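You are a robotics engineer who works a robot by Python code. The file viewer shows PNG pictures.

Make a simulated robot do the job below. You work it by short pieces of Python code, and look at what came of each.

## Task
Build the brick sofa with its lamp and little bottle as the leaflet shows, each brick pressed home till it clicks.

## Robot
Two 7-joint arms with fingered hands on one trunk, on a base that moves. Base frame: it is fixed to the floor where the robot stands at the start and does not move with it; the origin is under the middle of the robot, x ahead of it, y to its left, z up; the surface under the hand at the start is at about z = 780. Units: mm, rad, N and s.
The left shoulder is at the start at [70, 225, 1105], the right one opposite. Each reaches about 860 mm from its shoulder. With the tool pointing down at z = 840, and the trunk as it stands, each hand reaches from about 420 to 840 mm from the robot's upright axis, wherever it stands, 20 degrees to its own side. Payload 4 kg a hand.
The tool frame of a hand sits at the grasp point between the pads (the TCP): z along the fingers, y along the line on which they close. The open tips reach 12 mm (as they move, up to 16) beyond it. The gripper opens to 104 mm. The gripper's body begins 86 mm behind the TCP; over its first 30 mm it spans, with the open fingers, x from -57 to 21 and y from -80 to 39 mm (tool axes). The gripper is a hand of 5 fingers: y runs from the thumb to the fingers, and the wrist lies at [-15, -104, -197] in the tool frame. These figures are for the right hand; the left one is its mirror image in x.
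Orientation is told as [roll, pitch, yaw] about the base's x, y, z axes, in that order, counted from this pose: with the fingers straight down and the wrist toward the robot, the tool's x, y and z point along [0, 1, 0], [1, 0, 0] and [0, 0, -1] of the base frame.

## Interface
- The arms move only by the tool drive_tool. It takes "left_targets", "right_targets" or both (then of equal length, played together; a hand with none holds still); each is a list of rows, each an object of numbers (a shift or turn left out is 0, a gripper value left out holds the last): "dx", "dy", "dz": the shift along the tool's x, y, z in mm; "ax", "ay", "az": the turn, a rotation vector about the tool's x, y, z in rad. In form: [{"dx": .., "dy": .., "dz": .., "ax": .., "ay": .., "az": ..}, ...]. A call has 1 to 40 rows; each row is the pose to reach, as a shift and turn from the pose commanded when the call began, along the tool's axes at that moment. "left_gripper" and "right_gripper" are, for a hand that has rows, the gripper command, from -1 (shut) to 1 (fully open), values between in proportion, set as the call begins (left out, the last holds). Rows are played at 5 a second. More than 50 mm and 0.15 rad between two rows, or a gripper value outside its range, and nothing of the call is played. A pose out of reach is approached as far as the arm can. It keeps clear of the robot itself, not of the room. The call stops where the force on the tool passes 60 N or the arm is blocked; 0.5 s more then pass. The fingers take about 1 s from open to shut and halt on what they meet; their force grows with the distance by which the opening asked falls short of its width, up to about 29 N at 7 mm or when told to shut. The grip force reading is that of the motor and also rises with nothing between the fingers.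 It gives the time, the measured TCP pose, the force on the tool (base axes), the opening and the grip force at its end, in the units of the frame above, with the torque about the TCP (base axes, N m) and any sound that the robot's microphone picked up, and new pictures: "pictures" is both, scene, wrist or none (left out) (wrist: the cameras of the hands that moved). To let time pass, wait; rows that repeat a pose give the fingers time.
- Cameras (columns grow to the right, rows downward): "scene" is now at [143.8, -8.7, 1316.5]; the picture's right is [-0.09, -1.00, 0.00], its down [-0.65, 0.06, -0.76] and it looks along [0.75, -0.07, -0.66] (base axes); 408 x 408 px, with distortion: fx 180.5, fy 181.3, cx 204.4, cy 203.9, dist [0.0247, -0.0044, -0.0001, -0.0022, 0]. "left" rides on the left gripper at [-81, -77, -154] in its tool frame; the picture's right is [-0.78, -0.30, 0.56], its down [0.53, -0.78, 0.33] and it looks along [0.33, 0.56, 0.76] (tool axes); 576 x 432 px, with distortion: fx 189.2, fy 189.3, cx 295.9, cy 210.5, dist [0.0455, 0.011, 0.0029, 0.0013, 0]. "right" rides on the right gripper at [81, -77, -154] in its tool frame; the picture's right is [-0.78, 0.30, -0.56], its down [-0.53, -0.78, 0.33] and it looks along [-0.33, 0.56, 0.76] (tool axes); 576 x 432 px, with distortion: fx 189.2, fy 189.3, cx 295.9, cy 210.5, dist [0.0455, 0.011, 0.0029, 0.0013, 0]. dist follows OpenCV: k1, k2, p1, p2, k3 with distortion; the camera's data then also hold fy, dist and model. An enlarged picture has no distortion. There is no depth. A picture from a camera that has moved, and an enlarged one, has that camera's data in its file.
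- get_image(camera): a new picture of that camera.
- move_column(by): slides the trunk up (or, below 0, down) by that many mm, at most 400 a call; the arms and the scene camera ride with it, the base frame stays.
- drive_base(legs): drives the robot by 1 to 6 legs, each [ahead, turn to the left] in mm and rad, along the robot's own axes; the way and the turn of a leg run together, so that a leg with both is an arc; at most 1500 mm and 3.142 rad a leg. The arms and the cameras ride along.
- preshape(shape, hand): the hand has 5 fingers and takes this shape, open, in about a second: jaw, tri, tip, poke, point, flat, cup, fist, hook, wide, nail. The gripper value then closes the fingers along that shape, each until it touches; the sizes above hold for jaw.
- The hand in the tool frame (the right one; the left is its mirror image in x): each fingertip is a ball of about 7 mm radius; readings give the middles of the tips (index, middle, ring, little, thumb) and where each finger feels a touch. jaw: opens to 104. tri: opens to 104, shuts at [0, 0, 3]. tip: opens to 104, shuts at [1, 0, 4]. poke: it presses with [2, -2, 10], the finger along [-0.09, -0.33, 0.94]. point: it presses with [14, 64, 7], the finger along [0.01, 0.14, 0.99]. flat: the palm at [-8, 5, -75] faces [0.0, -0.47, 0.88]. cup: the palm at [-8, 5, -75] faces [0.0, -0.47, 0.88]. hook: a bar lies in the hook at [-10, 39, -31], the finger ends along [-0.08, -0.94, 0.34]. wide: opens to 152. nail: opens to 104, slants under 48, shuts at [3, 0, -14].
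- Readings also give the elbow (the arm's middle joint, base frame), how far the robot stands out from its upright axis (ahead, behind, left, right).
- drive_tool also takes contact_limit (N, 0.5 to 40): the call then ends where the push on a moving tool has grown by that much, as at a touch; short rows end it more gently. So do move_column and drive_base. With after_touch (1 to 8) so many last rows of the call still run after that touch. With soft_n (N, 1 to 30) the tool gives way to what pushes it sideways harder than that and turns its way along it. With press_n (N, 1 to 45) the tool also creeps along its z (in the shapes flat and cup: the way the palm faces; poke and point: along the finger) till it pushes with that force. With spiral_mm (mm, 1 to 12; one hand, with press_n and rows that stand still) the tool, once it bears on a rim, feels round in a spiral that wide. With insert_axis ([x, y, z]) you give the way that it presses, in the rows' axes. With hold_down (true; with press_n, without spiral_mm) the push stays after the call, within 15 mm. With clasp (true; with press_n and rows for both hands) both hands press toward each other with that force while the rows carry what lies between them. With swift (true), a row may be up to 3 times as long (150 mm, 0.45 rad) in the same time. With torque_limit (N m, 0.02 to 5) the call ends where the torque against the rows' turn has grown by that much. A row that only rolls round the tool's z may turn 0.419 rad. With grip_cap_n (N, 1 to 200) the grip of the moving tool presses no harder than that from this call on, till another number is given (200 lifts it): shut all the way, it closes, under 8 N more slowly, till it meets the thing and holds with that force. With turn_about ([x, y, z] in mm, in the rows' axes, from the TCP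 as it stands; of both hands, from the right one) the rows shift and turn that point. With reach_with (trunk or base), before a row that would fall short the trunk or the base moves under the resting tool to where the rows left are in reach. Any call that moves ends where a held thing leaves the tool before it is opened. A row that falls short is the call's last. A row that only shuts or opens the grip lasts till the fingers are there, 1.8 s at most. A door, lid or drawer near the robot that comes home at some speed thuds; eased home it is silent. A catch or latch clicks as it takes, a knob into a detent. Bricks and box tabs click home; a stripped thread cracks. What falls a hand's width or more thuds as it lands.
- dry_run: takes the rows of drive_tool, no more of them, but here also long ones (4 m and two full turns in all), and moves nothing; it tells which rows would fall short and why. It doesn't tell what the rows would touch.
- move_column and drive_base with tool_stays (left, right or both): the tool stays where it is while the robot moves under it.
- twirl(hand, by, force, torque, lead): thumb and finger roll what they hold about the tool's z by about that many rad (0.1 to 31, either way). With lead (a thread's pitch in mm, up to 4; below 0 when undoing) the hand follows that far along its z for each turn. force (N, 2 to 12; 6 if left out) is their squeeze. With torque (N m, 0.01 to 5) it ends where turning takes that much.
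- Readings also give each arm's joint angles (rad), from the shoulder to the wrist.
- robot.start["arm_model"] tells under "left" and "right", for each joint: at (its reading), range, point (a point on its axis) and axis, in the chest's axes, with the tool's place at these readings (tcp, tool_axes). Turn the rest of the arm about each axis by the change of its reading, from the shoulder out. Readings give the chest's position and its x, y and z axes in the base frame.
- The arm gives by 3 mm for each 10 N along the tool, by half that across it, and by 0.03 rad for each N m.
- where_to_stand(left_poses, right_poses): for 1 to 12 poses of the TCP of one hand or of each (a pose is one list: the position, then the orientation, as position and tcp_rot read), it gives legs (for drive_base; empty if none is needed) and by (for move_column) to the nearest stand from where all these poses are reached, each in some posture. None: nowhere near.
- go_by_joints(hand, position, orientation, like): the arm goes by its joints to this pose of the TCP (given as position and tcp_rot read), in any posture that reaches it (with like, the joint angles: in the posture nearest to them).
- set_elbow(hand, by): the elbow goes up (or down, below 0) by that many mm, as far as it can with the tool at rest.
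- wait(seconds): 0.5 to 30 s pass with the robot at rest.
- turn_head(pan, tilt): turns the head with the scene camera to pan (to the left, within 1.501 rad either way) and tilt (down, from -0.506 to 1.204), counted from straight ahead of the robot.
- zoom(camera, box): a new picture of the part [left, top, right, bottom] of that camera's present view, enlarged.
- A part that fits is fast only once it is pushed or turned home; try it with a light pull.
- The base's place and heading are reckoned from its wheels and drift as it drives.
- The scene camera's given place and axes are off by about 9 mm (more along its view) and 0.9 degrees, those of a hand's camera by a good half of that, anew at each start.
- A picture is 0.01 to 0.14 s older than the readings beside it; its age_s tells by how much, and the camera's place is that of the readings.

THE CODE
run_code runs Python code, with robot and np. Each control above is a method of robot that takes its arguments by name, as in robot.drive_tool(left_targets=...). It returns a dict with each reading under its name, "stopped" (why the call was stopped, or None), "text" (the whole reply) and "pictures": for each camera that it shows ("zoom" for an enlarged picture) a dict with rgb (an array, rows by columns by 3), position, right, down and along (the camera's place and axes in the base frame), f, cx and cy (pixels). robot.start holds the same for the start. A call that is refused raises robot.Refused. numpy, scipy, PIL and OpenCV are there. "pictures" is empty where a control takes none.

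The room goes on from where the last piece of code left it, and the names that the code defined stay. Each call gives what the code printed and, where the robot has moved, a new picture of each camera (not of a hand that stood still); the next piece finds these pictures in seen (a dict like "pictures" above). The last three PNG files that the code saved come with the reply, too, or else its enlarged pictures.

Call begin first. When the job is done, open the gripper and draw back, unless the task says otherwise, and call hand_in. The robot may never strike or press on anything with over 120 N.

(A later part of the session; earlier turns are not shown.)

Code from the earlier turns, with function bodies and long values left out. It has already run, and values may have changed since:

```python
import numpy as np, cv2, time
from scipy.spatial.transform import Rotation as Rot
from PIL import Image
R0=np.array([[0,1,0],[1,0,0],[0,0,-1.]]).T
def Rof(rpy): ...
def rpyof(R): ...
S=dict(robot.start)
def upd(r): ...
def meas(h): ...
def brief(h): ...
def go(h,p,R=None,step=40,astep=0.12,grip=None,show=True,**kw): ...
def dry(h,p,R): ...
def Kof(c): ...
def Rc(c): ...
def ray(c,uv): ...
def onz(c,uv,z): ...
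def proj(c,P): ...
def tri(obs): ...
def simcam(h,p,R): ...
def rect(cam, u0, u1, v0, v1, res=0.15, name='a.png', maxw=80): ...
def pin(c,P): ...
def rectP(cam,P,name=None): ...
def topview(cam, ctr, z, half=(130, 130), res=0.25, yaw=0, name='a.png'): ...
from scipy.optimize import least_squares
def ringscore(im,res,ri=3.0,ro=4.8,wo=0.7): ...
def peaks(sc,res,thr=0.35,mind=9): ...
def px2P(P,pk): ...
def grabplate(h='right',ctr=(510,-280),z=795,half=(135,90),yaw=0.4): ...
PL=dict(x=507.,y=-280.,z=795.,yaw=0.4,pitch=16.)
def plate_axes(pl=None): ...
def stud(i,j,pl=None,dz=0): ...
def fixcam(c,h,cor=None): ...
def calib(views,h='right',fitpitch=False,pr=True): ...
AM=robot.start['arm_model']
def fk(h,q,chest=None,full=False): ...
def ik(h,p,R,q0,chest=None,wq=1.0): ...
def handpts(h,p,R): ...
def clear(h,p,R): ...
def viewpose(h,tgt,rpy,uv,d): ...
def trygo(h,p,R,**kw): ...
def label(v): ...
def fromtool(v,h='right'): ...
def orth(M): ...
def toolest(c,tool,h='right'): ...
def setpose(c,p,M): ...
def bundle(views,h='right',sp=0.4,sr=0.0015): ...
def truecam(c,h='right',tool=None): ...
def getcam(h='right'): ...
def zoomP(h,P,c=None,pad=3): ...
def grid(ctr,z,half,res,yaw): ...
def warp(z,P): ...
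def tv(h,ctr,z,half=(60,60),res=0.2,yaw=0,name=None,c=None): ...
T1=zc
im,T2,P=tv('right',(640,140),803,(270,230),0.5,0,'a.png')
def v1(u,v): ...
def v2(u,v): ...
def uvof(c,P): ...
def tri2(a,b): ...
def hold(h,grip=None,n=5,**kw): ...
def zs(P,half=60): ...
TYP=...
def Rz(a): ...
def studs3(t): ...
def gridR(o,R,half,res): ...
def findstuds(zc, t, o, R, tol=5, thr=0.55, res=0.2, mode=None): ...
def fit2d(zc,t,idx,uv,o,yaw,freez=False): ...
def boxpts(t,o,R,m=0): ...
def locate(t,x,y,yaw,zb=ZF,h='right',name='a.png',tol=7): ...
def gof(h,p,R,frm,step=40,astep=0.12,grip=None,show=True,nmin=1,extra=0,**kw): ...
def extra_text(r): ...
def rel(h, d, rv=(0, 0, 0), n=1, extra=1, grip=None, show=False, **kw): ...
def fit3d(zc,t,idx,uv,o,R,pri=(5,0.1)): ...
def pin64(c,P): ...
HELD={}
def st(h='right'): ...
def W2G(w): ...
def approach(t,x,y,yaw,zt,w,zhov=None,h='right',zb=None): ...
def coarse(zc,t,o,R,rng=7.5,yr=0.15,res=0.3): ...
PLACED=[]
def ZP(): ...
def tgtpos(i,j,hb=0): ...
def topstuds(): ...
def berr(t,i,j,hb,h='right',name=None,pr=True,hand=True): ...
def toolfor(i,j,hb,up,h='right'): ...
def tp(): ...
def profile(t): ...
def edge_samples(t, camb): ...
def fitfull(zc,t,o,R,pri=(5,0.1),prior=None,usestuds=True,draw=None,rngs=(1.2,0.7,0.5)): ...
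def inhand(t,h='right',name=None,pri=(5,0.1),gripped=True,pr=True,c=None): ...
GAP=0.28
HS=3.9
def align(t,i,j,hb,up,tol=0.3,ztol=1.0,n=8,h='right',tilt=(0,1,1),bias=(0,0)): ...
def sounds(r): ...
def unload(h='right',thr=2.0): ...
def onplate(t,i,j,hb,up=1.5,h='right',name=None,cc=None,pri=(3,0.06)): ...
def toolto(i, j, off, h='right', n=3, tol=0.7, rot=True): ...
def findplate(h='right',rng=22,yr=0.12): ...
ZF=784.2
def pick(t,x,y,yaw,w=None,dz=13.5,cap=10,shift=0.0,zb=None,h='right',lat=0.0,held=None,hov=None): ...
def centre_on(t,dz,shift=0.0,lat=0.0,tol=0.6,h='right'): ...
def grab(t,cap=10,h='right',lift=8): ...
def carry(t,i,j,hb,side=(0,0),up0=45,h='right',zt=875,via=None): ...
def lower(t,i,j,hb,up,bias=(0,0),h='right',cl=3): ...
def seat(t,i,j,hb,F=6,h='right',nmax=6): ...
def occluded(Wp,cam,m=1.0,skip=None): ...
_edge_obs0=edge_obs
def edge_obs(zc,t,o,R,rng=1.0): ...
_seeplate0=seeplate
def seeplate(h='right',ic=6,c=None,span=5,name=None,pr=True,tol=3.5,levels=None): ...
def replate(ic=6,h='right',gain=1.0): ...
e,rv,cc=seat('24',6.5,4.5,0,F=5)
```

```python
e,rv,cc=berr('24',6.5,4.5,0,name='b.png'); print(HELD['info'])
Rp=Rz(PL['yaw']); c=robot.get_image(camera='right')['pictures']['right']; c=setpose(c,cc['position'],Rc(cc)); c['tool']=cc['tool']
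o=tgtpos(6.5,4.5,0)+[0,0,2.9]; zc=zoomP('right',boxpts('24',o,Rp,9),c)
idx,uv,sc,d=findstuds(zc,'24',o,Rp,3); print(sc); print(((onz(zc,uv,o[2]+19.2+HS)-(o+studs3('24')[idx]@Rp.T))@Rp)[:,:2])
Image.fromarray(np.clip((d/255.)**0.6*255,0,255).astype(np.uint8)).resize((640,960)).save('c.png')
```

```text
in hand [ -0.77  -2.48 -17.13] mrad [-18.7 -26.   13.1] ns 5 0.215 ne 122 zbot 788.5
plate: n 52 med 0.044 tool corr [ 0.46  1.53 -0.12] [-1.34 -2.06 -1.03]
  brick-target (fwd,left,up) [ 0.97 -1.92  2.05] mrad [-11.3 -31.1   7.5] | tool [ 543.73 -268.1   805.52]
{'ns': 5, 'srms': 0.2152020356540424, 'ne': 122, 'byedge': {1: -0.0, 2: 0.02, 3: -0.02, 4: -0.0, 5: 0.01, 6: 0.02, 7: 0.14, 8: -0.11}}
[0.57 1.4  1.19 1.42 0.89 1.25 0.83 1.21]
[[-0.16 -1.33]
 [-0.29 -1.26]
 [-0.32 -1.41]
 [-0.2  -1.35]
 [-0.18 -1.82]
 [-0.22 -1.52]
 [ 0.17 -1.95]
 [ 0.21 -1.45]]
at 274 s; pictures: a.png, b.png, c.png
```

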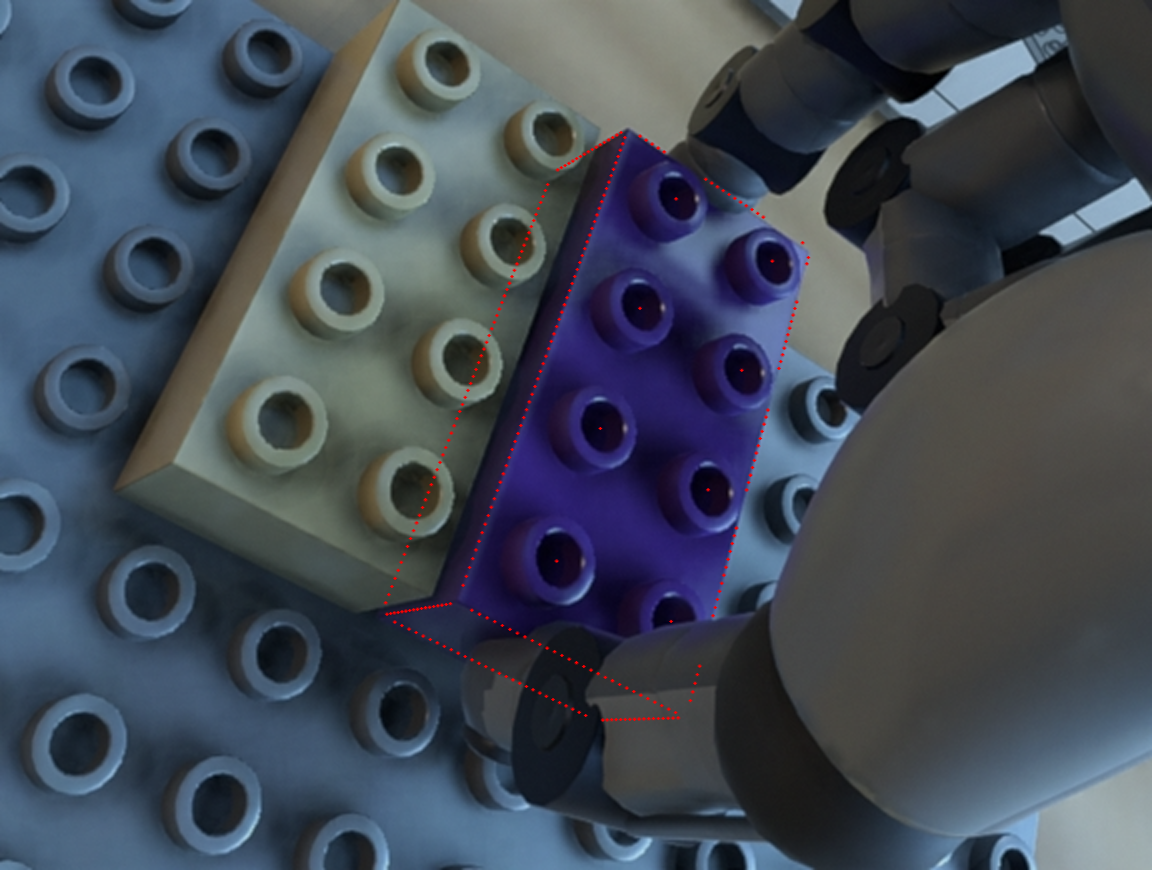

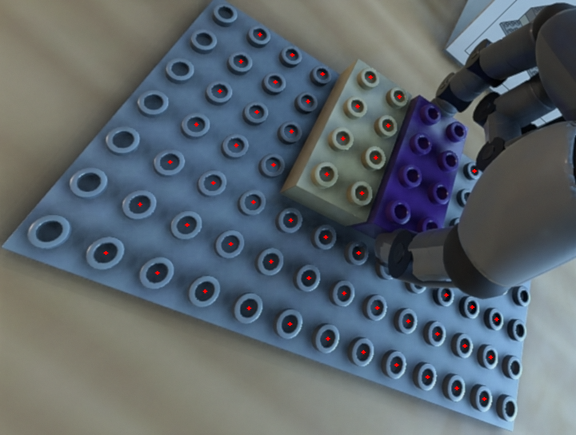

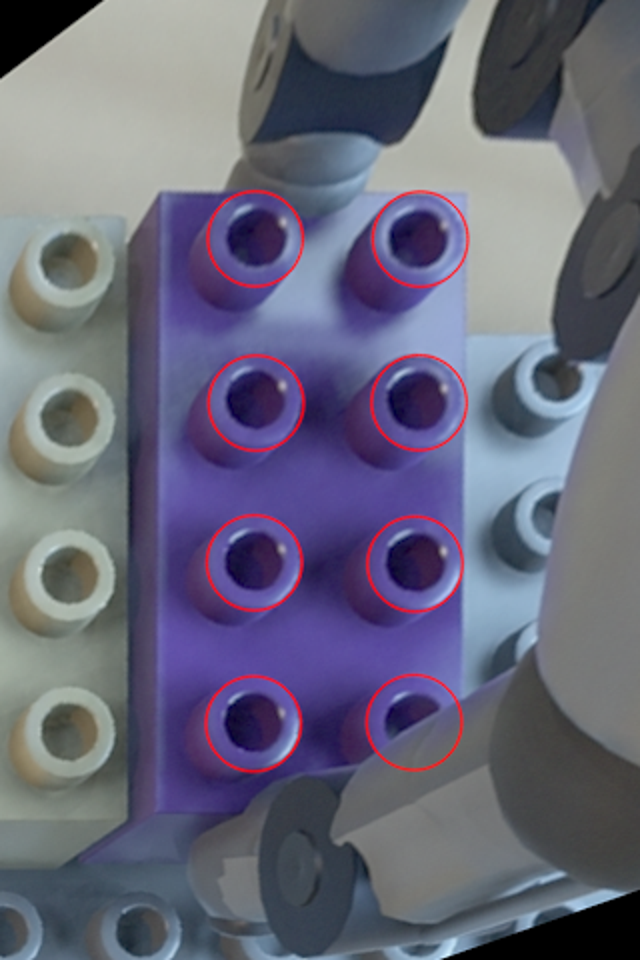

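```python
def release(t,i,j,hb,w=None,rise=24,h='right'):
    w=w or TYP[t]['L']+9
    Fm=np.array(S.get(h+'_mean force') or [0,0,0.]); 
    if Fm[2]>3: rel(h,[0,0,(Fm[2]-2)*0.3],extra=1)
    hold(h,W2G(w),2); st(); rel(h,[0,0,rise],n=2,extra=2)
    return onplate(t,i,j,hb,2.9,name='a.png',pri=(1.5,0.04))
e,rv,cc=release('24',6.5,4.5,0)
def showtop(t,i,j,hb,up,cc,name='c.png',m=14):
    Rp=Rz(PL['yaw']); c=robot.get_image(camera='right')['pictures']['right']; c=setpose(c,cc['position'],Rc(cc)); c['tool']=cc['tool']; T=TYP[t]
    o=tgtpos(i,j,hb)+[0,0,up]; zc=zoomP('right',boxpts(t,o,Rp,m),c); P=gridR(o+[0,0,T['H']],Rp,(T['W']/2+m,T['L']/2+m),0.1); d=warp(zc,P)
    d=np.clip((d/255.)**0.6*255,0,255).astype(np.uint8).copy(); k=int(m*10+GAP*10)
    for x in (k,d.shape[1]-k): d[::8,x]=(255,0,0)
    for y in (k,d.shape[0]-k): d[y,::8]=(255,0,0)
    Image.fromarray(d).save(name)
showtop('24',6.5,4.5,0,2.9,cc)
```

```text
t 276.7 z 805.4 F [0.7, 0.1, 0.4] T [-0.02, 0.03, -0.03] w 75.8 g 0.1 tips [[0.2, 42.5, 4.3], [-9.7, -4.3, -47.3], [-0.8, -44.4, 2.7]] 
  [plate moved to 516.3 -272.5 yaw 0.3781]
  on plate (fwd,left,up) [ 0.13 -0.17  3.1 ] mrad [ 3.2  6.9 -1.2] ns 6 0.171 ne 155
at 278 s; pictures: scene, right, a.png, c.png
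```

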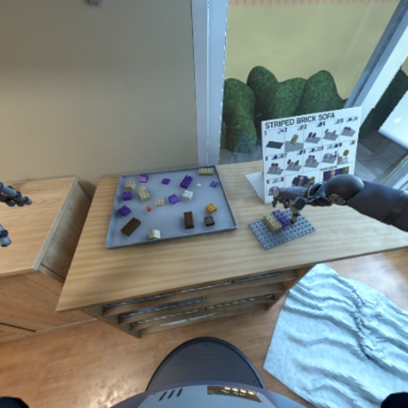

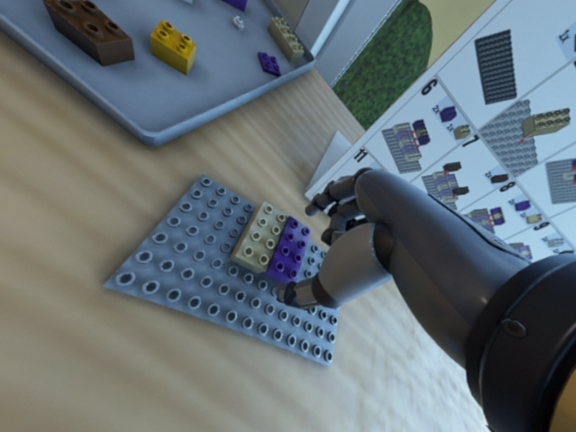

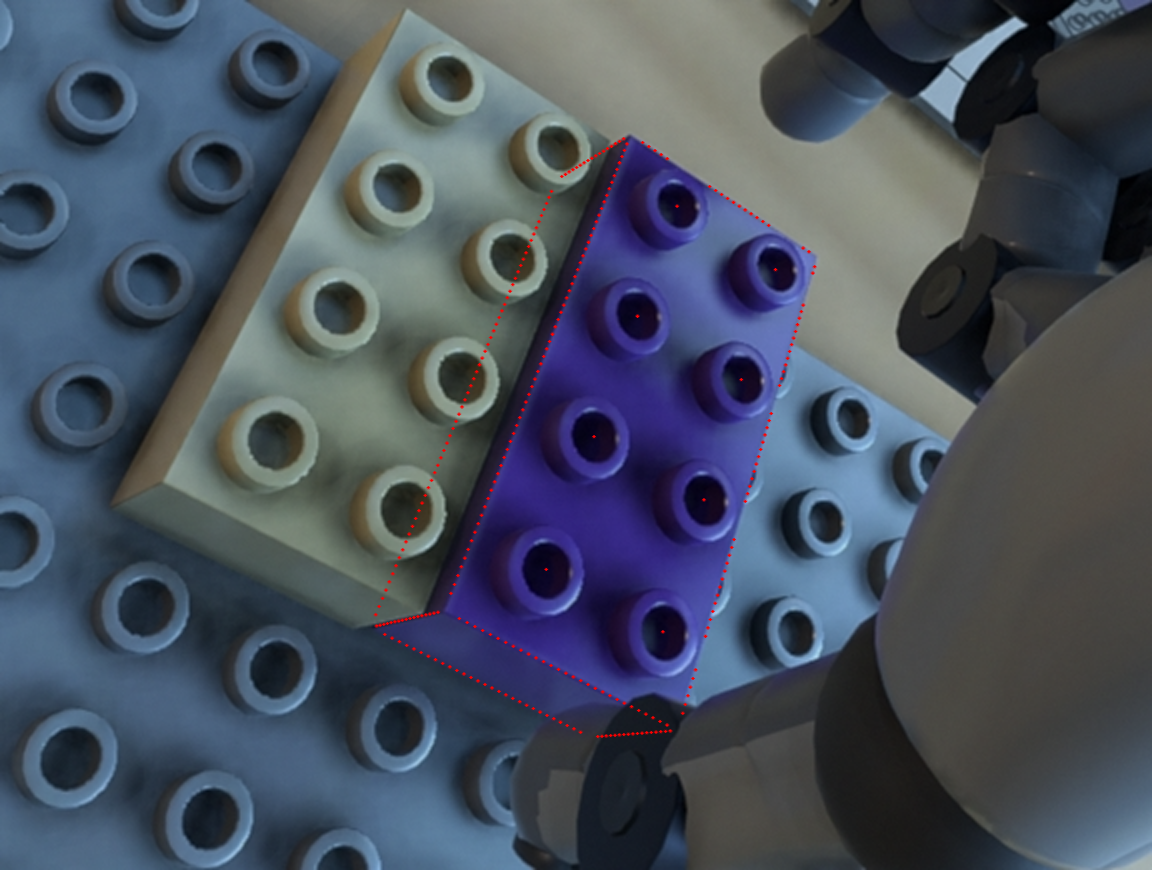

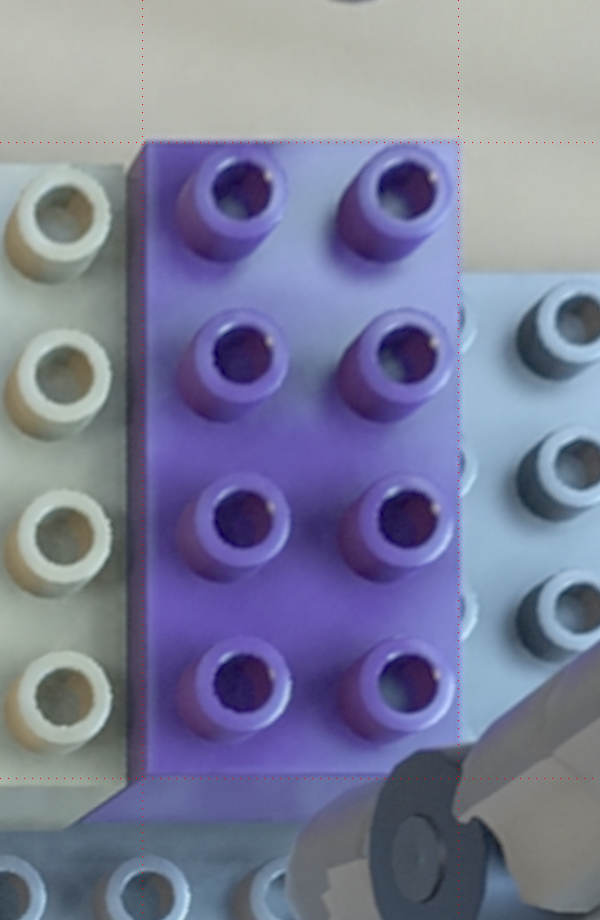

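```python
def press(t,i,j,hb,w=18,off=(0,-0.7),Fmax=36,dz=3.0,h='right',look=False,ztop=None,nmax=14):
    T=TYP[t]; Rp=Rz(PL['yaw']); zt=hb+T['H']+3+HS+11.5 if ztop is None else ztop
    cc=seeplate(h,int(round(i)),pr=False); zn=cc['tool'][0][2]-ZP()
    if zn<zt+2: rel(h,[0,0,zt+3-zn],n=2)
    hold(h,W2G(w),2,grip_cap_n=10)
    toolto(i,j,[off[0],off[1],zt+3],n=4,tol=0.6)
    r=rel(h,[0,0,-12],n=6,extra=0,contact_limit=3); click=bool(sounds(r)); Fm=np.zeros(3)
    for k in range(nmax):
        if click: break
        d=np.where(abs(Fm)>1.0,np.clip(Fm*0.12,-.5,.5),0); d[2]=-dz
        r=rel(h,d,n=1,extra=2); click=bool(sounds(r)); Fm=np.array(S.get(h+'_mean force') or S[h+'_contact_force'])
        print('  F',Fm,'T',S[h+'_torque'],'tips',np.array(S[h+'_fingertips'])[[0,4]].tolist(),S['stopped'] or '')
        if look: onplate(t,i,j,hb,1.5,pri=(2,0.08))
        if Fm[2]>Fmax: break
    r=rel(h,[0,0,max(0,Fm[2])*0.33+20],n=1,extra=2); click|=bool(sounds(r))
    print('CLICK' if click else 'no click'); return click
def check(t,i,j,hb,w=70,add=True):
    hold('right',W2G(w),2); replate(int(round(i))); e,rv,cc=onplate(t,i,j,hb,0.3,name='a.png',pri=(2,0.05)); return e,rv,cc
ok=press('24',6.5,4.5,0,look=True); e,rv,cc=check('24',6.5,4.5,0)
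```

```text
tool err [-0.51 -0.43  0.64]
  F [-0.19  0.65  4.87] T [0.04, 0.01, -0.02] tips [[-0.5, 15.4, 4.9], [-0.1, -16.9, 2.3]] 
  on plate (fwd,left,up) [ 0.17 -0.21  2.84] mrad [ 2.2  0.9 -1.7] ns 3 0.137 ne 163
  F [-1.03 -0.73  9.5 ] T [-0.01, -0.01, 0.0] tips [[-0.5, 15.4, 4.9], [-0.1, -16.9, 2.3]] 
  on plate (fwd,left,up) [ 0.16 -0.21  2.69] mrad [-0.6 -2.3 -1.5] ns 3 0.142 ne 158
  F [-1.06 -1.83 13.35] T [-0.02, 0.06, -0.02] tips [[-0.5, 15.4, 4.9], [-0.1, -16.9, 2.3]] 
  on plate (fwd,left,up) [ 0.17 -0.2   2.64] mrad [-6.9 -1.3 -1.3] ns 3 0.141 ne 153
  F [-1.22 -2.27 18.4 ] T [-0.07, 0.17, -0.01] tips [[0.3, 16.1, 3.9], [0.2, -16.3, 3.1]] 
  on plate (fwd,left,up) [ 0.17 -0.23  2.2 ] mrad [-16.8   3.6  -1.2] ns 3 0.133 ne 156
  F [-3.35 -1.4  21.8 ] T [-0.07, 0.17, -0.02] tips [[-0.5, 15.1, 4.6], [-0.4, -17.3, 3.3]] 
  on plate (fwd,left,up) [ 0.22 -0.29  2.05] mrad [-19.5  -4.5  -1.1] ns 3 0.138 ne 149
   SOUND: ['heard: click']
  F [-2.79 -0.62 22.26] T [0.04, 0.04, 0.04] tips [[-0.5, 15.1, 4.6], [-0.4, -17.3, 3.3]] 
  on plate (fwd,left,up) [ 0.03  0.02 -0.16] mrad [-3.8  3.1 -0.1] ns 3 0.161 ne 107
CLICK
  [plate moved to 518.5 -272.7 yaw 0.3747]
plate now 518.5 -272.8 yaw 0.3747 (dz 0.5, n 55)
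  on plate (fwd,left,up) [ 0.07 -0.1  -0.41] mrad [ 0.6  3.5 -0.1] ns 6 0.144 ne 114
at 291 s; pictures: scene, right, a.png
```

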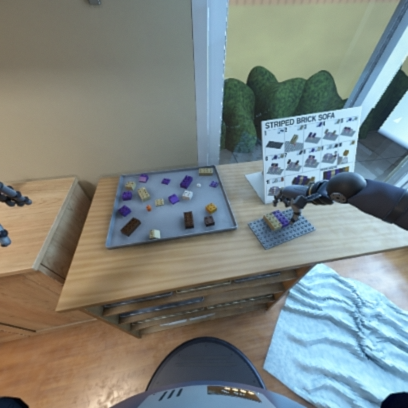

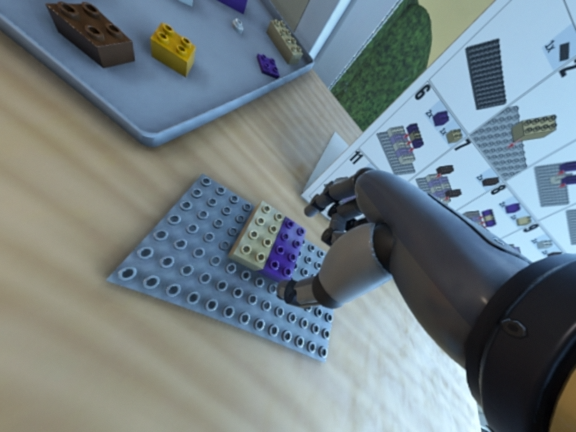

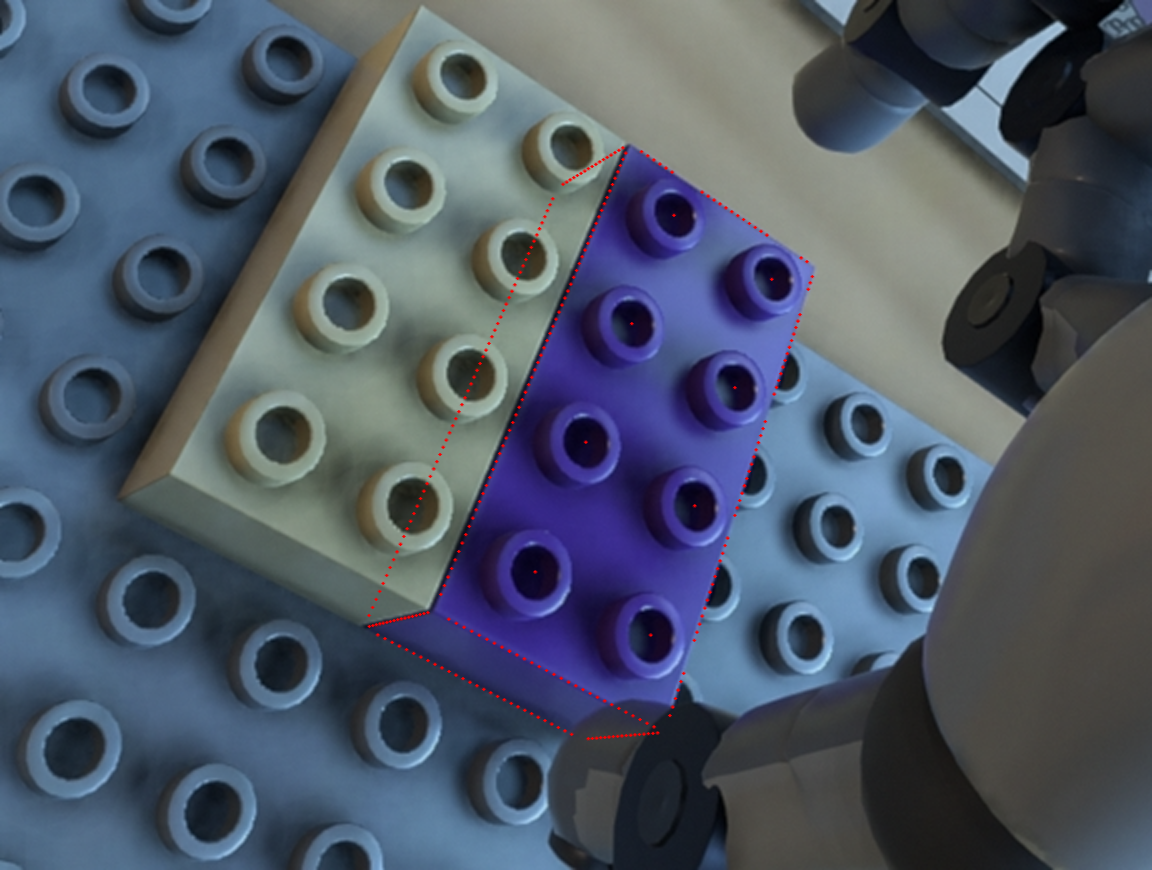

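```python
PLACED.append(('24',6.5,4.5,0))
rel('right',[0,0,45],n=2,extra=0)
def from1(u,v,z): return onz(T1,[uvof(T1,v1(u,v))],z)[0]
def from2(u,v,z): return onz(T2,[uvof(T2,v2(u,v))],z)[0]
def mk(t,fr,pts,dirpair):
    z=ZF+TYP[t]['H']+HS; P=np.array([fr(u,v,z) for u,v in pts]); d=P[dirpair[1]]-P[dirpair[0]]; yaw=np.arctan2(d[1],d[0]); c=P.mean(0)
    if t=='sl': yaw-=np.pi/2; c=c-8*np.array([np.cos(yaw),np.sin(yaw),0])
    return [t,c[0],c[1],yaw]
BR_={
'purA':mk('24',from1,[(608,174),(639,183),(644,81),(676,92)],(0,2)),
'tanB':mk('24',from1,[(309,332),(335,314),(256,248),(284,231)],(0,2)),
'tanC':['24',822,-8,1.57],
'plP1':mk('pl',from1,[(443,133),(473,142),(452,103),(482,112)],(0,2)),
'plP2':mk('pl',from1,[(856,176),(884,190),(869,147),(898,160)],(0,2)),
'plT':mk('pl',from1,[(437,391),(467,384),(429,361),(459,353)],(0,2)),
'Q1':mk('22',from1,[(150,319),(180,315),(145,286),(177,282)],(0,2)),
'Q2':mk('22',from2,[(213,579),(231,553),(186,560),(204,534)],(0,1)),
'T22':mk('22',from1,[(140,186),(171,193),(147,154),(178,161)],(0,2)),
'brnA':mk('24',from1,[(675,605),(708,599),(659,508),(692,503)],(0,2)),
'brnB':mk('24',from2,[(259,741),(288,755),(305,652),(334,667)],(0,2)),
'S1':mk('sl',from1,[(268,65),(237,57)],(0,1)),
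'S2':mk('sl',from1,[(554,316),(529,337)],(0,1)),
'ST':mk('sl',from2,[(459,762),(466,793)],(0,1)),
'B22':mk('22',from1,[(823,585),(854,577),(814,554),(846,546)],(0,2)),
'W22':mk('22',from1,[(641,311),(673,319),(648,279),(681,288)],(0,2)),
'Y22':mk('22',from1,[(849,467),(874,448),(829,441),(854,422)],(0,2)),
'ORA':['rb',*from1(370,436,807.3)[:2],0.],'CAP':['rp',*from1(746,179,794.5)[:2],0.]}
pts=AM['right']['point']; Lr=np.linalg.norm(np.subtract(pts[3],pts[1]))+np.linalg.norm(np.subtract(pts[5],pts[3])); print('reach',Lr)
def needturn(x,y,yaw,z=797,lim=None):
    w=np.array([x,y,z])+Rof([0,0,yaw])@np.array([-15,-104,-197])
    for th in np.arange(0,1.5,0.1):
        if np.linalg.norm(w-Rz(th)@np.array([70,-225,1105]))<(lim or Lr-25): return round(th,1)
for k,(t,x,y,yw) in BR_.items():
    print(k,t,'%.0f %.0f %.2f'%(x,y,yw),needturn(x,y,yw),needturn(x,y,yw+np.pi/2) if t in('22','pl') else '')
s0=robot.start['pictures']['scene']; print(onz(s0,[(15,375),(395,256),(66,212),(245,182)],780))
```

```text
reach 641.179720162959
purA 24 751 79 -0.37 0.3 
tanB 24 678 249 0.56 0.3 
tanC 24 822 -8 1.57 None 
plP1 pl 765 172 -0.29 0.5 0.6
plP2 pl 741 -41 -0.42 0.1 0.2
plT pl 636 180 0.26 0.0 0.4
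Q1 22 668 314 0.15 0.5 0.7
Q2 22 590 303 -0.61 0.6 0.2
T22 22 731 316 -0.22 0.8 0.8
brnA 24 543 58 0.16 0.0 
brnB 24 517 260 -0.48 0.1 
S1 sl 778 272 -0.25 0.8 
S2 sl 649 123 0.70 0.0 
ST sl 483 170 -4.49 0.0 
B22 22 538 -16 0.28 0.0 0.0
W22 22 669 69 -0.22 0.0 0.1
Y22 22 597 -25 0.66 0.0 0.1
ORA rb 601 212 0.00 0.0 
CAP rp 736 26 0.00 0.1 
[[ 244.09  386.62  780.  ]
 [ 434.09 -681.09  780.  ]
 [ 762.01  522.46  780.  ]
 [ 913.38 -296.06  780.  ]]
at 292 s; pictures: scene, right
```

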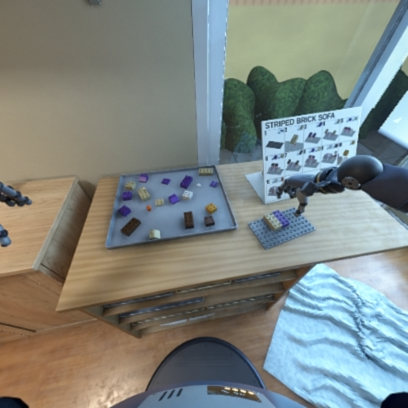

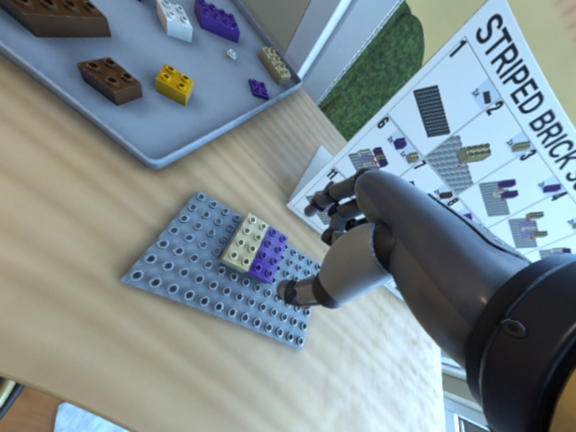

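```python
trygo('left',[360,330,1080],Rof([0,0,0.0]))
r=upd(robot.turn_head(pan=1.35,tilt=0.7)); print(S['stands out'],S['left_elbow'])
```

```text
left t 293.1 pos [362.0, 329.4, 1081.0] rot [-0.003, -0.001, 0.006] F [-0.4, -0.9, -0.3] T [0.0, 0.04, 0.0] w 103.5 g 0.2 stop None
[594.0, 270.0, 625.0, 593.0] [92.9, 553.0, 1119.8]
at 295 s; pictures: scene, left
```

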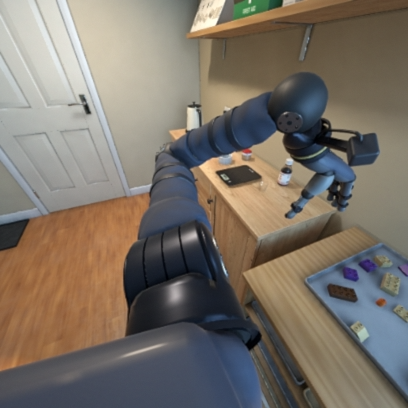

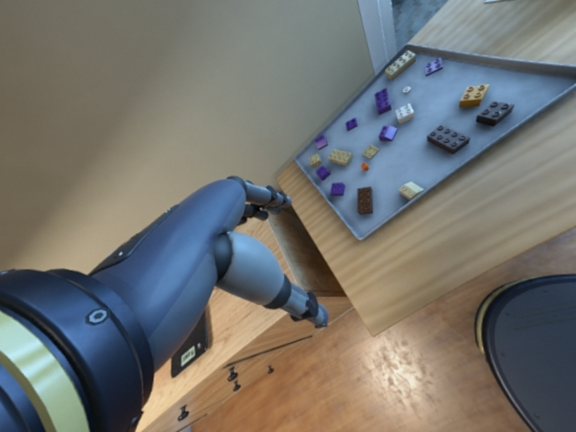

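```python
upd(robot.turn_head(pan=-0.4,tilt=0.85))
r=upd(robot.drive_base(legs=[[0,0.5]])); print(S['robot x, y, heading'],S['stopped']); brief('right'); print(S['right_joint angles'])
dry('right',[545,-275,810],Rof([0,0,0.38]))
dry('right',[751,79,797],Rof([0,0,-0.37]))
```

```text
[3.2, 0.2, 0.502] None
right t 299.1 pos [605.5, 19.6, 875.7] rot [0.001, 0.003, 0.881] F [-0.4, -0.3, -0.6] T [0.05, 0.03, -0.05] w 73.0 g 0.1 stop None
[1.211, 1.168, -1.309, 1.934, 1.152, -0.958, 0.452]
every row is in reach
right fingertips at the last pose, as now bent (base frame): [[584.0, -258.0, 806.0], [544.0, -284.0, 857.0], [547.0, -300.0, 865.0], [551.0, -310.0, 872.0], [505.0, -290.0, 807.0]]
every row is in reach
right fingertips at the last pose, as now bent (base frame): [[790.0, 65.0, 794.0], [743.0, 73.0, 845.0], [735.0, 59.0, 853.0], [730.0, 49.0, 860.0], [710.0, 96.0, 795.0]]
at 299 s; pictures: scene, right, left
```

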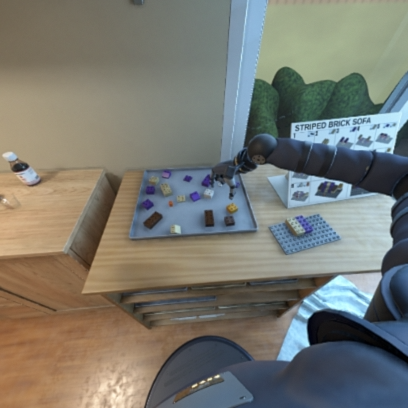

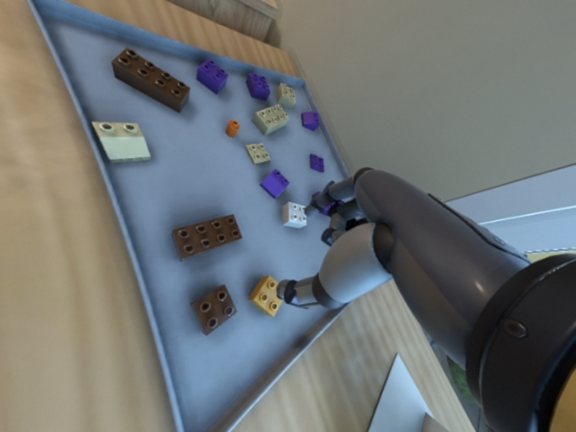

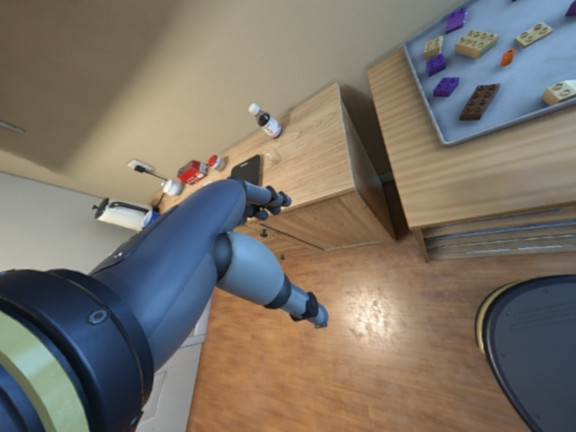

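```python
def locate(t,x,y,yaw,zb=None,h='right',name='a.png',rng=7,yr=0.12):
    zb=ZF if zb is None else zb
    o=np.array([x,y,zb]); zc=zoomP(h,boxpts(t,o,Rz(yaw),rng+7)); one=len(TYP[t]['st'])==1
    o,R=coarse(zc,t,o,Rz(yaw),rng,0 if one else yr); yaw=np.arctan2(R[1,0],R[0,0])
    for it in range(2):
        idx,uv,sc,d=findstuds(zc,t,o,Rz(yaw),2.5)
        s,e=fit2d(zc,t,idx,uv,o,yaw); o=np.array([s[0],s[1],zb]); yaw=s[2]
    print('located',o,'yaw %.3f'%yaw,'n',len(idx),'minsc %.2f'%sc.min(),'rms %.2f'%e)
    if name: Image.fromarray(d).save(name)
    return o,yaw,zc
def over(key,z=855,w=None,rng=12,dyaw=0,name='b.png'):
    t,x,y,yw=BR_[key]; yw+=dyaw; p,R=meas('right')
    if p[2]<865: rel('right',[0,0,875-p[2]],n=int((875-p[2])/30)+1,extra=0)
    assert trygo('right',[x,y,875],Rof([0,0,yw]),step=35,show=False,grip=W2G(w or TYP[t]['L']+14))
    go('right',[x,y,z],Rof([0,0,yw]),step=20,show=False); hold('right',None,2)
    o,yaw,zc=locate(t,x,y,yw,rng=rng,name=name); print('  shift from the map',o[:2]-[x,y],'%.3f'%(yaw-yw),'q',S['right_joint angles']); BR_[key]=[t,o[0],o[1],yaw]
    return BR_[key]
over('purA')
```

```text
located [751.02  79.04 784.2 ] yaw -0.370 n 8 minsc 1.12 rms 0.04
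  shift from the map [0.3 0.3] -0.001 q [1.285, 0.55, -1.297, 1.192, 0.658, -1.525, 1.484]
at 303 s; pictures: scene, right, b.png
```

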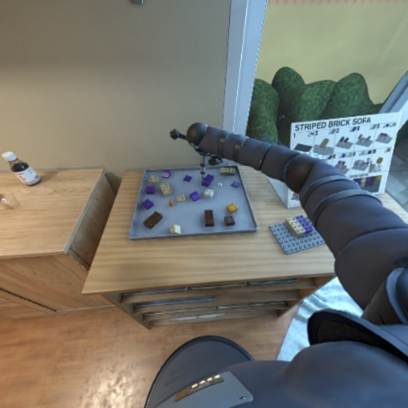

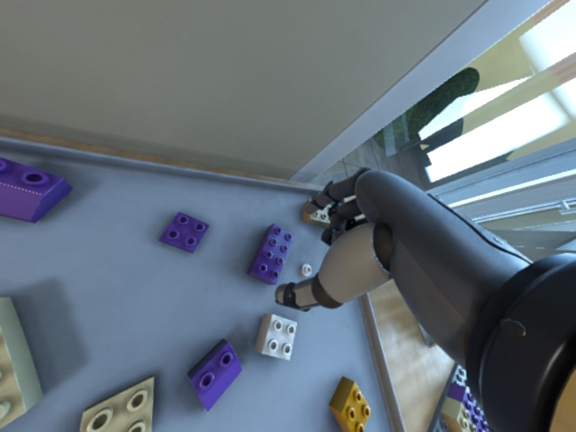

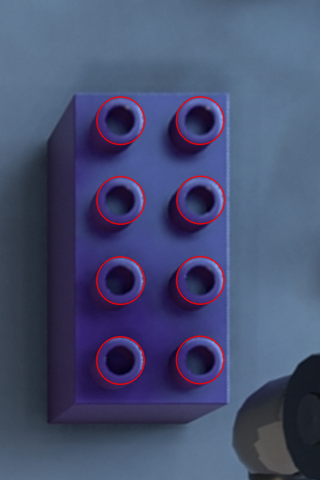

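```python
def fitfull(zc,t,o,R,pri=(5,0.1),prior=None,usestuds=True,draw=None,rngs=(1.2,0.7,0.5),ss=0.1):
    o0,R0_=prior if prior else (o,R); sp=np.ones(3)*pri[0]; sr=np.ones(3)*pri[1]
    for rng in rngs:
        idx,uv,sc,d=findstuds(zc,t,o,R,2.0)
        if len(idx): k=sc>0.85*np.percentile(sc,60); idx=np.array(idx)[k]; uv=uv[k]
        else: idx=np.zeros(0,int); uv=np.zeros((0,2))
        M=studs3(t)[idx]; P,U,N,I,ppm=edge_obs(zc,t,o,R,rng)
        def f(x):
            Rr=Rot.from_rotvec(x[3:]).as_matrix()@R; oo=o+x[:3]
            return np.r_[(np.c_[pin64(zc,oo+M@Rr.T)]-uv).ravel()/ppm/ss,((np.c_[pin64(zc,oo+P@Rr.T)]-U)*N).sum(1)/ppm/0.2]
        def g(x):
            r=f(x); c=1.5 if rng>1 else 0.8; r=np.sign(r)*np.sqrt(c*c*np.log1p((r/c)**2))
            return np.r_[r,R0_.T@(o+x[:3]-o0)/sp,Rot.from_matrix(R0_.T@Rot.from_rotvec(x[3:]).as_matrix()@R).as_rotvec()/sr]
        s=least_squares(g,np.zeros(6),x_scale=[1,1,1,.03,.03,.03]); r=f(s.x); o=o+s.x[:3]; R=Rot.from_rotvec(s.x[3:]).as_matrix()@R
    ns=2*len(M); info=dict(ns=len(M),srms=float(np.sqrt(np.mean(r[:ns]**2))*ss) if ns else 0,ne=int((abs(r[ns:])<0.75).sum()),byedge={int(i):round(float(np.median(r[ns:][I==i])*0.2),2) for i in set(I)})
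    if draw:
        d=cv2.resize(zc['rgb'],None,fx=1.5,fy=1.5,interpolation=cv2.INTER_CUBIC); d=np.clip((d/255.)**0.75*255,0,255).astype(np.uint8).copy(); Pa,_,_=edge_samples(t,R.T@(zc['position']-o))
        for u in np.c_[pin64(zc,o+np.r_[Pa,studs3(t)]@R.T)]: cv2.circle(d,(int((u[0]*1.5+.25)*16),int((u[1]*1.5+.25)*16)),12,(255,0,0),-1,cv2.LINE_AA,4)
        Image.fromarray(d).save(draw)
    return o,R,info
def inhand(t,h='right',name=None,pri=(5,0.1),gripped=True,pr=True,c=None):
    c=c or getcam(h); p,Rt=c['tool']; ob,Rb=HELD['o'].copy(),HELD['R']; prior=None
    ft=np.array(S[h+'_fingertips'])
    if 'ref' in HELD:
        ob,Rb=HELD['ref']; prior=(p+Rt@ob,Rt@Rb); pri=((0.7,1.0,0.35),(0.03,0.008,0.02))
    elif S[h+'_grip_force']>0.5 and gripped: ob[1]=(ft[0,1]+ft[4,1])/2+HELD.get('off',0)
    o=p+Rt@ob; R=Rt@Rb
    zc=zoomP(h,boxpts(t,o,R,9),c); o,R=coarse(zc,t,o,R,rng=4 if prior else 7.5,yr=0.15 if len(TYP[t]['st'])>1 else 0)
    idx,uv,sc,d=findstuds(zc,t,o,R,2.5)
    if len(idx)>=3 and prior is None: o,R,e=fit3d(zc,t,idx,uv,o,R,(1,0.015))
    o,R,info=fitfull(zc,t,o,R,pri,prior=prior,draw=name)
    HELD.update(o=Rt.T@(o-p),R=Rt.T@R,t=t,info=info)
    if pr: print('in hand',R0@HELD['o'],'mrad',(Rot.from_matrix(R0@HELD['R']).as_rotvec()*1000).round(1),'ns',info['ns'],'%.3f'%info['srms'],'ne',info['ne'],'zbot %.1f'%o[2])
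    return zc
def setref(t):
    HELD.pop('ref',None); inhand(t,name='a.png'); HELD['ref']=(HELD['o'].copy(),HELD['R'].copy())
def align(t,i,j,hb,up,tol=0.3,ztol=1.0,n=6,h='right',tilt=(0.6,1,1),bias=(0,0),hand=True):
    for k in range(n+1):
        e,rv,cc=berr(t,i,j,hb,h,pr=False,hand=(k==0 or hand)); Rp=Rz(PL['yaw']); d=np.array([bias[0],bias[1],up])-e; rv=rv*np.array(tilt)
        if k==n or (np.abs(d[:2]).max()<tol and abs(d[2])<ztol and abs(rv[2])<0.008 and np.abs(rv[:2]).max()<0.012): return e,rv,cc
        rv=np.where(abs(rv)>np.array([0.006,0.006,0.003]),rv,0); p,Rt=cc['tool']; arm=Rt@HELD['o']; w=Rp@(-rv)
        if abs(d[2])<ztol*0.5: d[2]=0
        if np.abs(d[:2]).max()<2: d[:2]*=0.8
        rel(h,Rp@d-np.cross(w,arm),w,n=max(1,int(np.linalg.norm(d)/8)+1),extra=2)
pick(*BR_['purA'],w=76); centre_on('24',13.5); grab('24')
assert HELD['o'][2]<18 and S['right_grip_force']>8
carry('24',2.5,4.5,0,(0,2.5)); setref('24')
align('24',2.5,4.5,0,27,tol=0.9,ztol=2,bias=(0,2.5),hand=False)
lower('24',2.5,4.5,0,7,(0,2.5))
e,rv,cc=align('24',2.5,4.5,0,5.8,tol=0.45,bias=(0,0.4),n=4); st(); print(S['right_joint angles'])
```

```text
located [751.    79.01 784.2 ] yaw -0.370 n 8 minsc 1.09 rms 0.03
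located [750.98  80.23 784.2 ] yaw -0.369 n 8 minsc 1.14 rms 0.08
located [750.9   79.85 784.2 ] yaw -0.369 n 8 minsc 1.18 rms 0.05
right t 306.2 pos [750.9, 80.6, 798.3] rot [-0.002, 0.007, -0.369] F [0.3, -0.1, -1.0] T [-0.03, -0.02, -0.06] w 71.6 g 0.0 stop None
in hand [  0.74  -0.18 -14.93] mrad [  4.3 -11.9   3.8] ns 6 0.136 ne 207 zbot 783.8
in hand [  0.7   -0.16 -13.79] mrad [  3.7 -14.2   3.9] ns 5 0.138 ne 213 zbot 784.1
t 308.4 z 799.3 F [0.3, 0.7, 6.2] T [0.04, -0.11, -0.03] w 54.3 g 10.0 tips [[0.2, 34.4, 4.0], [-8.2, -3.5, -47.8], [0.2, -34.6, 2.5]] 
in hand [  1.06  -0.83 -16.72] mrad [  3.9 -20.8   6.4] ns 6 0.209 ne 170 zbot 782.9
t 309.4 z 803.8 F [-0.4, 0.3, -0.3] T [-0.01, 0.02, 0.0] w 51.5 g 9.9 tips [[0.4, 32.9, 3.6], [-9.0, -3.6, -57.4], [0.0, -33.8, 2.2]] 
in hand [  0.04  -0.62 -16.05] mrad [ 4.6 -0.5  3.4] ns 6 0.128 ne 188 zbot 788.1
plate now 518.1 -271.9 yaw 0.3743 (dz -0.5, n 37)
t 314.4 z 847.7 F [-0.4, 1.0, -0.9] T [0.0, 0.0, 0.03] w 51.4 g 10.2 tips [[0.4, 32.9, 3.6], [-9.1, -1.7, -58.7], [0.0, -33.8, 2.2]] 
in hand [  0.18  -0.62 -16.19] mrad [6.8 0.4 5.6] ns 4 0.078 ne 170 zbot 831.8
  brick-target (fwd,left,up) [-0.83  3.72 46.02] mrad [ 1.4 -1.9  5.1] | tool [ 517.34 -207.29  848.49]
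  brick-target (fwd,left,up) [-0.3   2.92 26.83] mrad [ 1.9 -0.4 -4.1] | tool [ 518.16 -207.83  829.31]
  brick-target (fwd,left,up) [-0.35  3.01 26.81] mrad [ 6.5  1.2 -4.7] | tool [ 518.16 -207.83  829.32]
t 316.8 z 810.7 F [0.7, 0.9, 1.5] T [-0.02, -0.01, 0.03] w 51.4 g 10.0 tips [[0.4, 32.9, 3.6], [-9.1, -1.7, -58.7], [0.0, -33.8, 2.2]] 
  brick-target (fwd,left,up) [1.38 2.68 9.54] mrad [ 3.5  3.4 -6.6] | tool [ 520.03 -207.53  811.78]
  brick-target (fwd,left,up) [-1.21 -0.18  4.64] mrad [2.4 1.1 3.9] | tool [ 518.38 -211.08  807.19]
  brick-target (fwd,left,up) [ 0.11 -0.29  6.64] mrad [3.3 6.9 1.4] | tool [ 520.   -210.75  808.81]
  brick-target (fwd,left,up) [-0.25  0.4   5.21] mrad [-2.2  3.1 15.9] | tool [ 518.95 -209.8   807.66]
  brick-target (fwd,left,up) [0.64 0.14 5.2 ] mrad [-2.5  3.5 -2.1] | tool [ 519.97 -209.74  807.52]
t 319.7 z 807.2 F [-0.2, 0.3, -1.0] T [0.01, -0.01, -0.03] w 51.2 g 10.0 tips [[0.4, 32.9, 3.6], [-9.1, -1.7, -58.7], [-1.2, -35.1, 2.6]] 
[0.986, 1.845, -1.58, 2.29, 0.593, -0.627, 1.147]
at 320 s; pictures: scene, right, a.png
```

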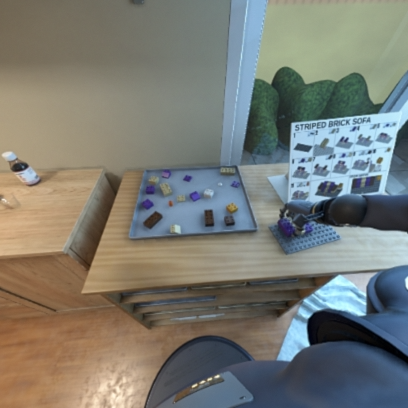

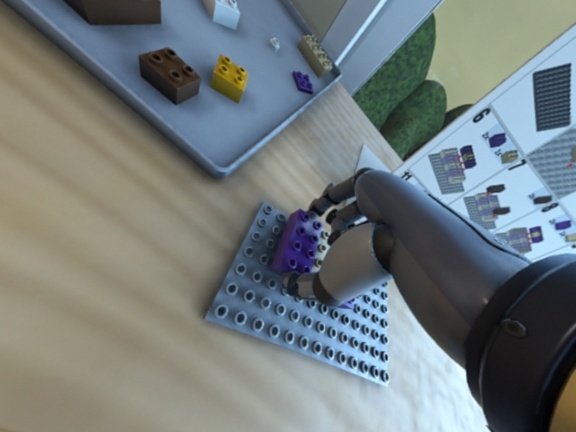

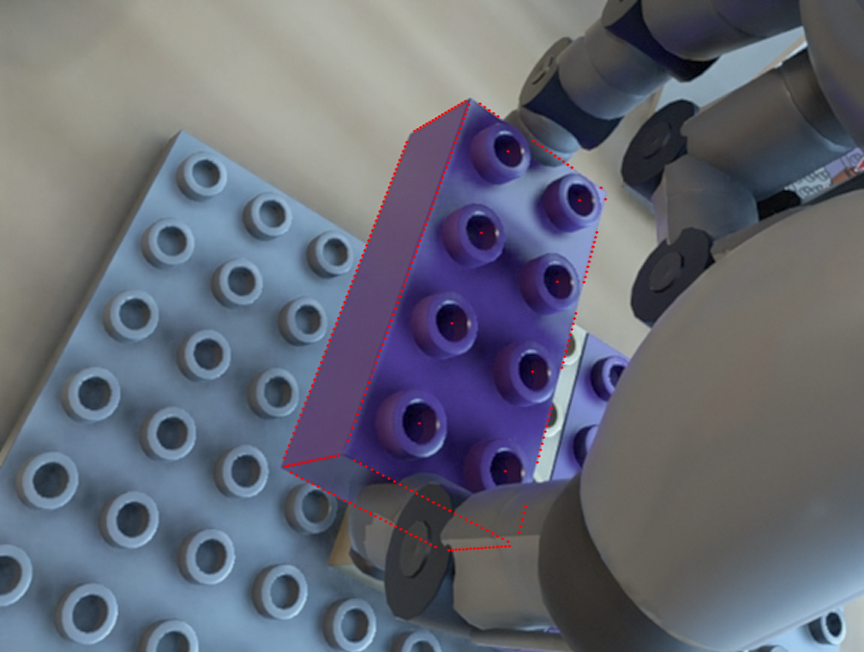

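```python
rel('right',Rz(PL['yaw'])@np.array([-0.5,0,-0.5]),extra=1)
e,rv,cc=seat('24',2.5,4.5,0,F=4)
e,rv,cc=release('24',2.5,4.5,0)
```

```text
F [0.85, -0.26, 0.78] T [0.0, -0.01, 0.04] 
  brick-target (fwd,left,up) [0.22 0.57 3.21] mrad [-5.3  0.2 -9.5] | tool [ 519.21 -209.62  805.7 ]
  F [0.18, -1.06, 3.26] T [0.01, 0.0, 0.01] 
  brick-target (fwd,left,up) [ 0.54 -0.41  2.45] mrad [-1.2 -4.   1.3] | tool [ 519.8  -210.32  804.73]
  F [0.09, -1.32, 4.53] T [-0.04, -0.02, 0.01] 
  brick-target (fwd,left,up) [ 0.59 -0.42  2.33] mrad [-2.6 -5.2  1.4] | tool [ 519.75 -210.2   804.51]
t 325.0 z 803.4 F [1.2, 0.2, -0.5] T [0.0, 0.01, 0.01] w 73.3 g 0.1 tips [[-0.9, 44.2, 3.3], [-9.9, -3.8, -47.7], [-0.7, -45.6, 2.9]] 
  on plate (fwd,left,up) [ 0.23 -0.24  2.57] mrad [-2.6  3.4  0.9] ns 6 0.122 ne 242
at 326 s; pictures: scene, right, a.png
```

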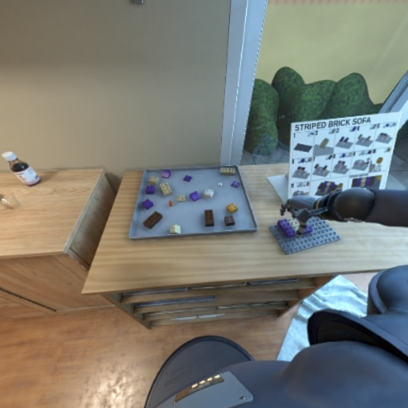

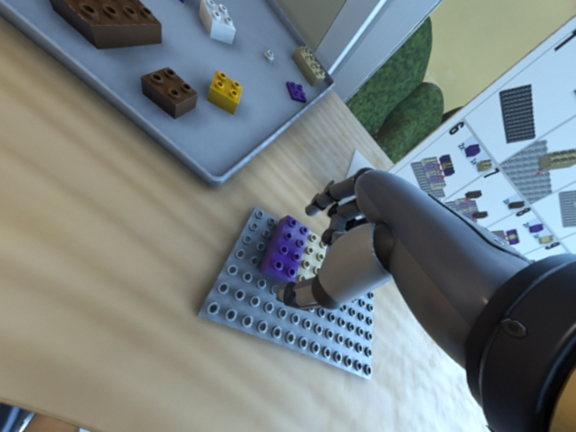

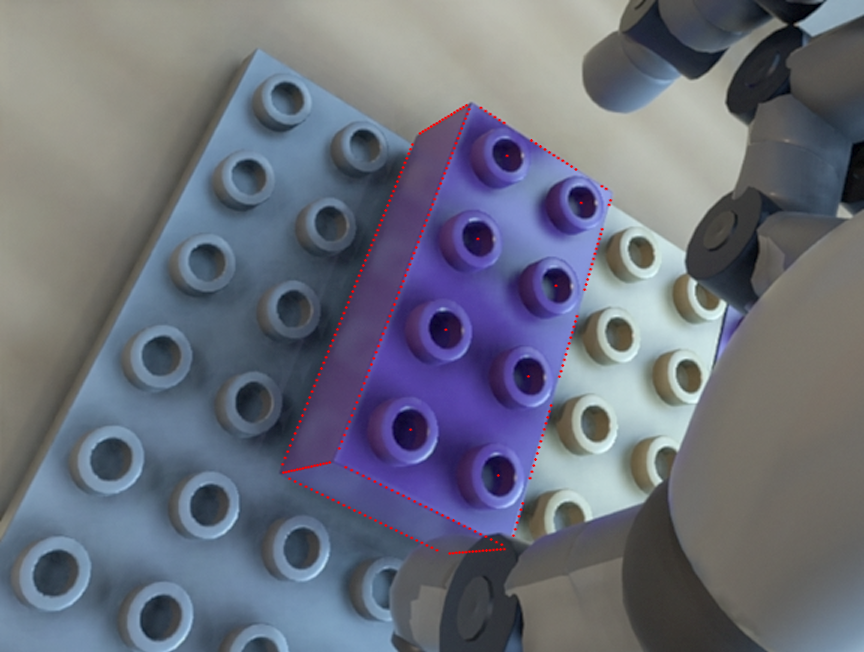

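```python
ok=press('24',2.5,4.5,0); e,rv,cc=check('24',2.5,4.5,0)
if ok: PLACED.append(('24',2.5,4.5,0))
```

```text
tool err [ 0.38  0.59 -0.19]
  F [1.18 0.02 4.12] T [0.02, -0.09, 0.03] tips [[-0.5, 15.5, 3.3], [0.4, -16.0, 1.7]] 
  F [0.81 0.33 9.21] T [-0.01, 0.0, -0.01] tips [[1.3, 10.6, 2.9], [1.1, -12.2, 1.5]] 
  F [-0.43 -0.29 14.41] T [0.02, 0.05, 0.0] tips [[1.3, 10.6, 2.9], [0.0, -13.0, 2.4]] 
  F [-1.39  1.14 18.57] T [0.01, 0.13, -0.01] tips [[1.3, 10.6, 2.9], [0.0, -13.0, 2.4]] 
  F [-1.76 -0.7  24.9 ] T [0.03, 0.12, 0.01] tips [[1.3, 10.6, 2.9], [0.3, -13.4, 1.7]] 
  F [-1.24 -3.96 32.66] T [0.03, 0.13, -0.03] tips [[1.3, 10.6, 2.9], [0.3, -13.4, 1.7]] 
   SOUND: ['heard: click']
  F [-1.37 -5.14 36.76] T [0.02, 0.2, -0.06] tips [[1.3, 10.6, 2.9], [0.3, -13.4, 1.7]] 
CLICK
plate now 516.9 -271.0 yaw 0.3719 (dz 0.3, n 35)
  on plate (fwd,left,up) [ 0.06 -0.1  -0.49] mrad [4.9 3.5 1.8] ns 6 0.109 ne 194
at 338 s; pictures: scene, right, a.png
```

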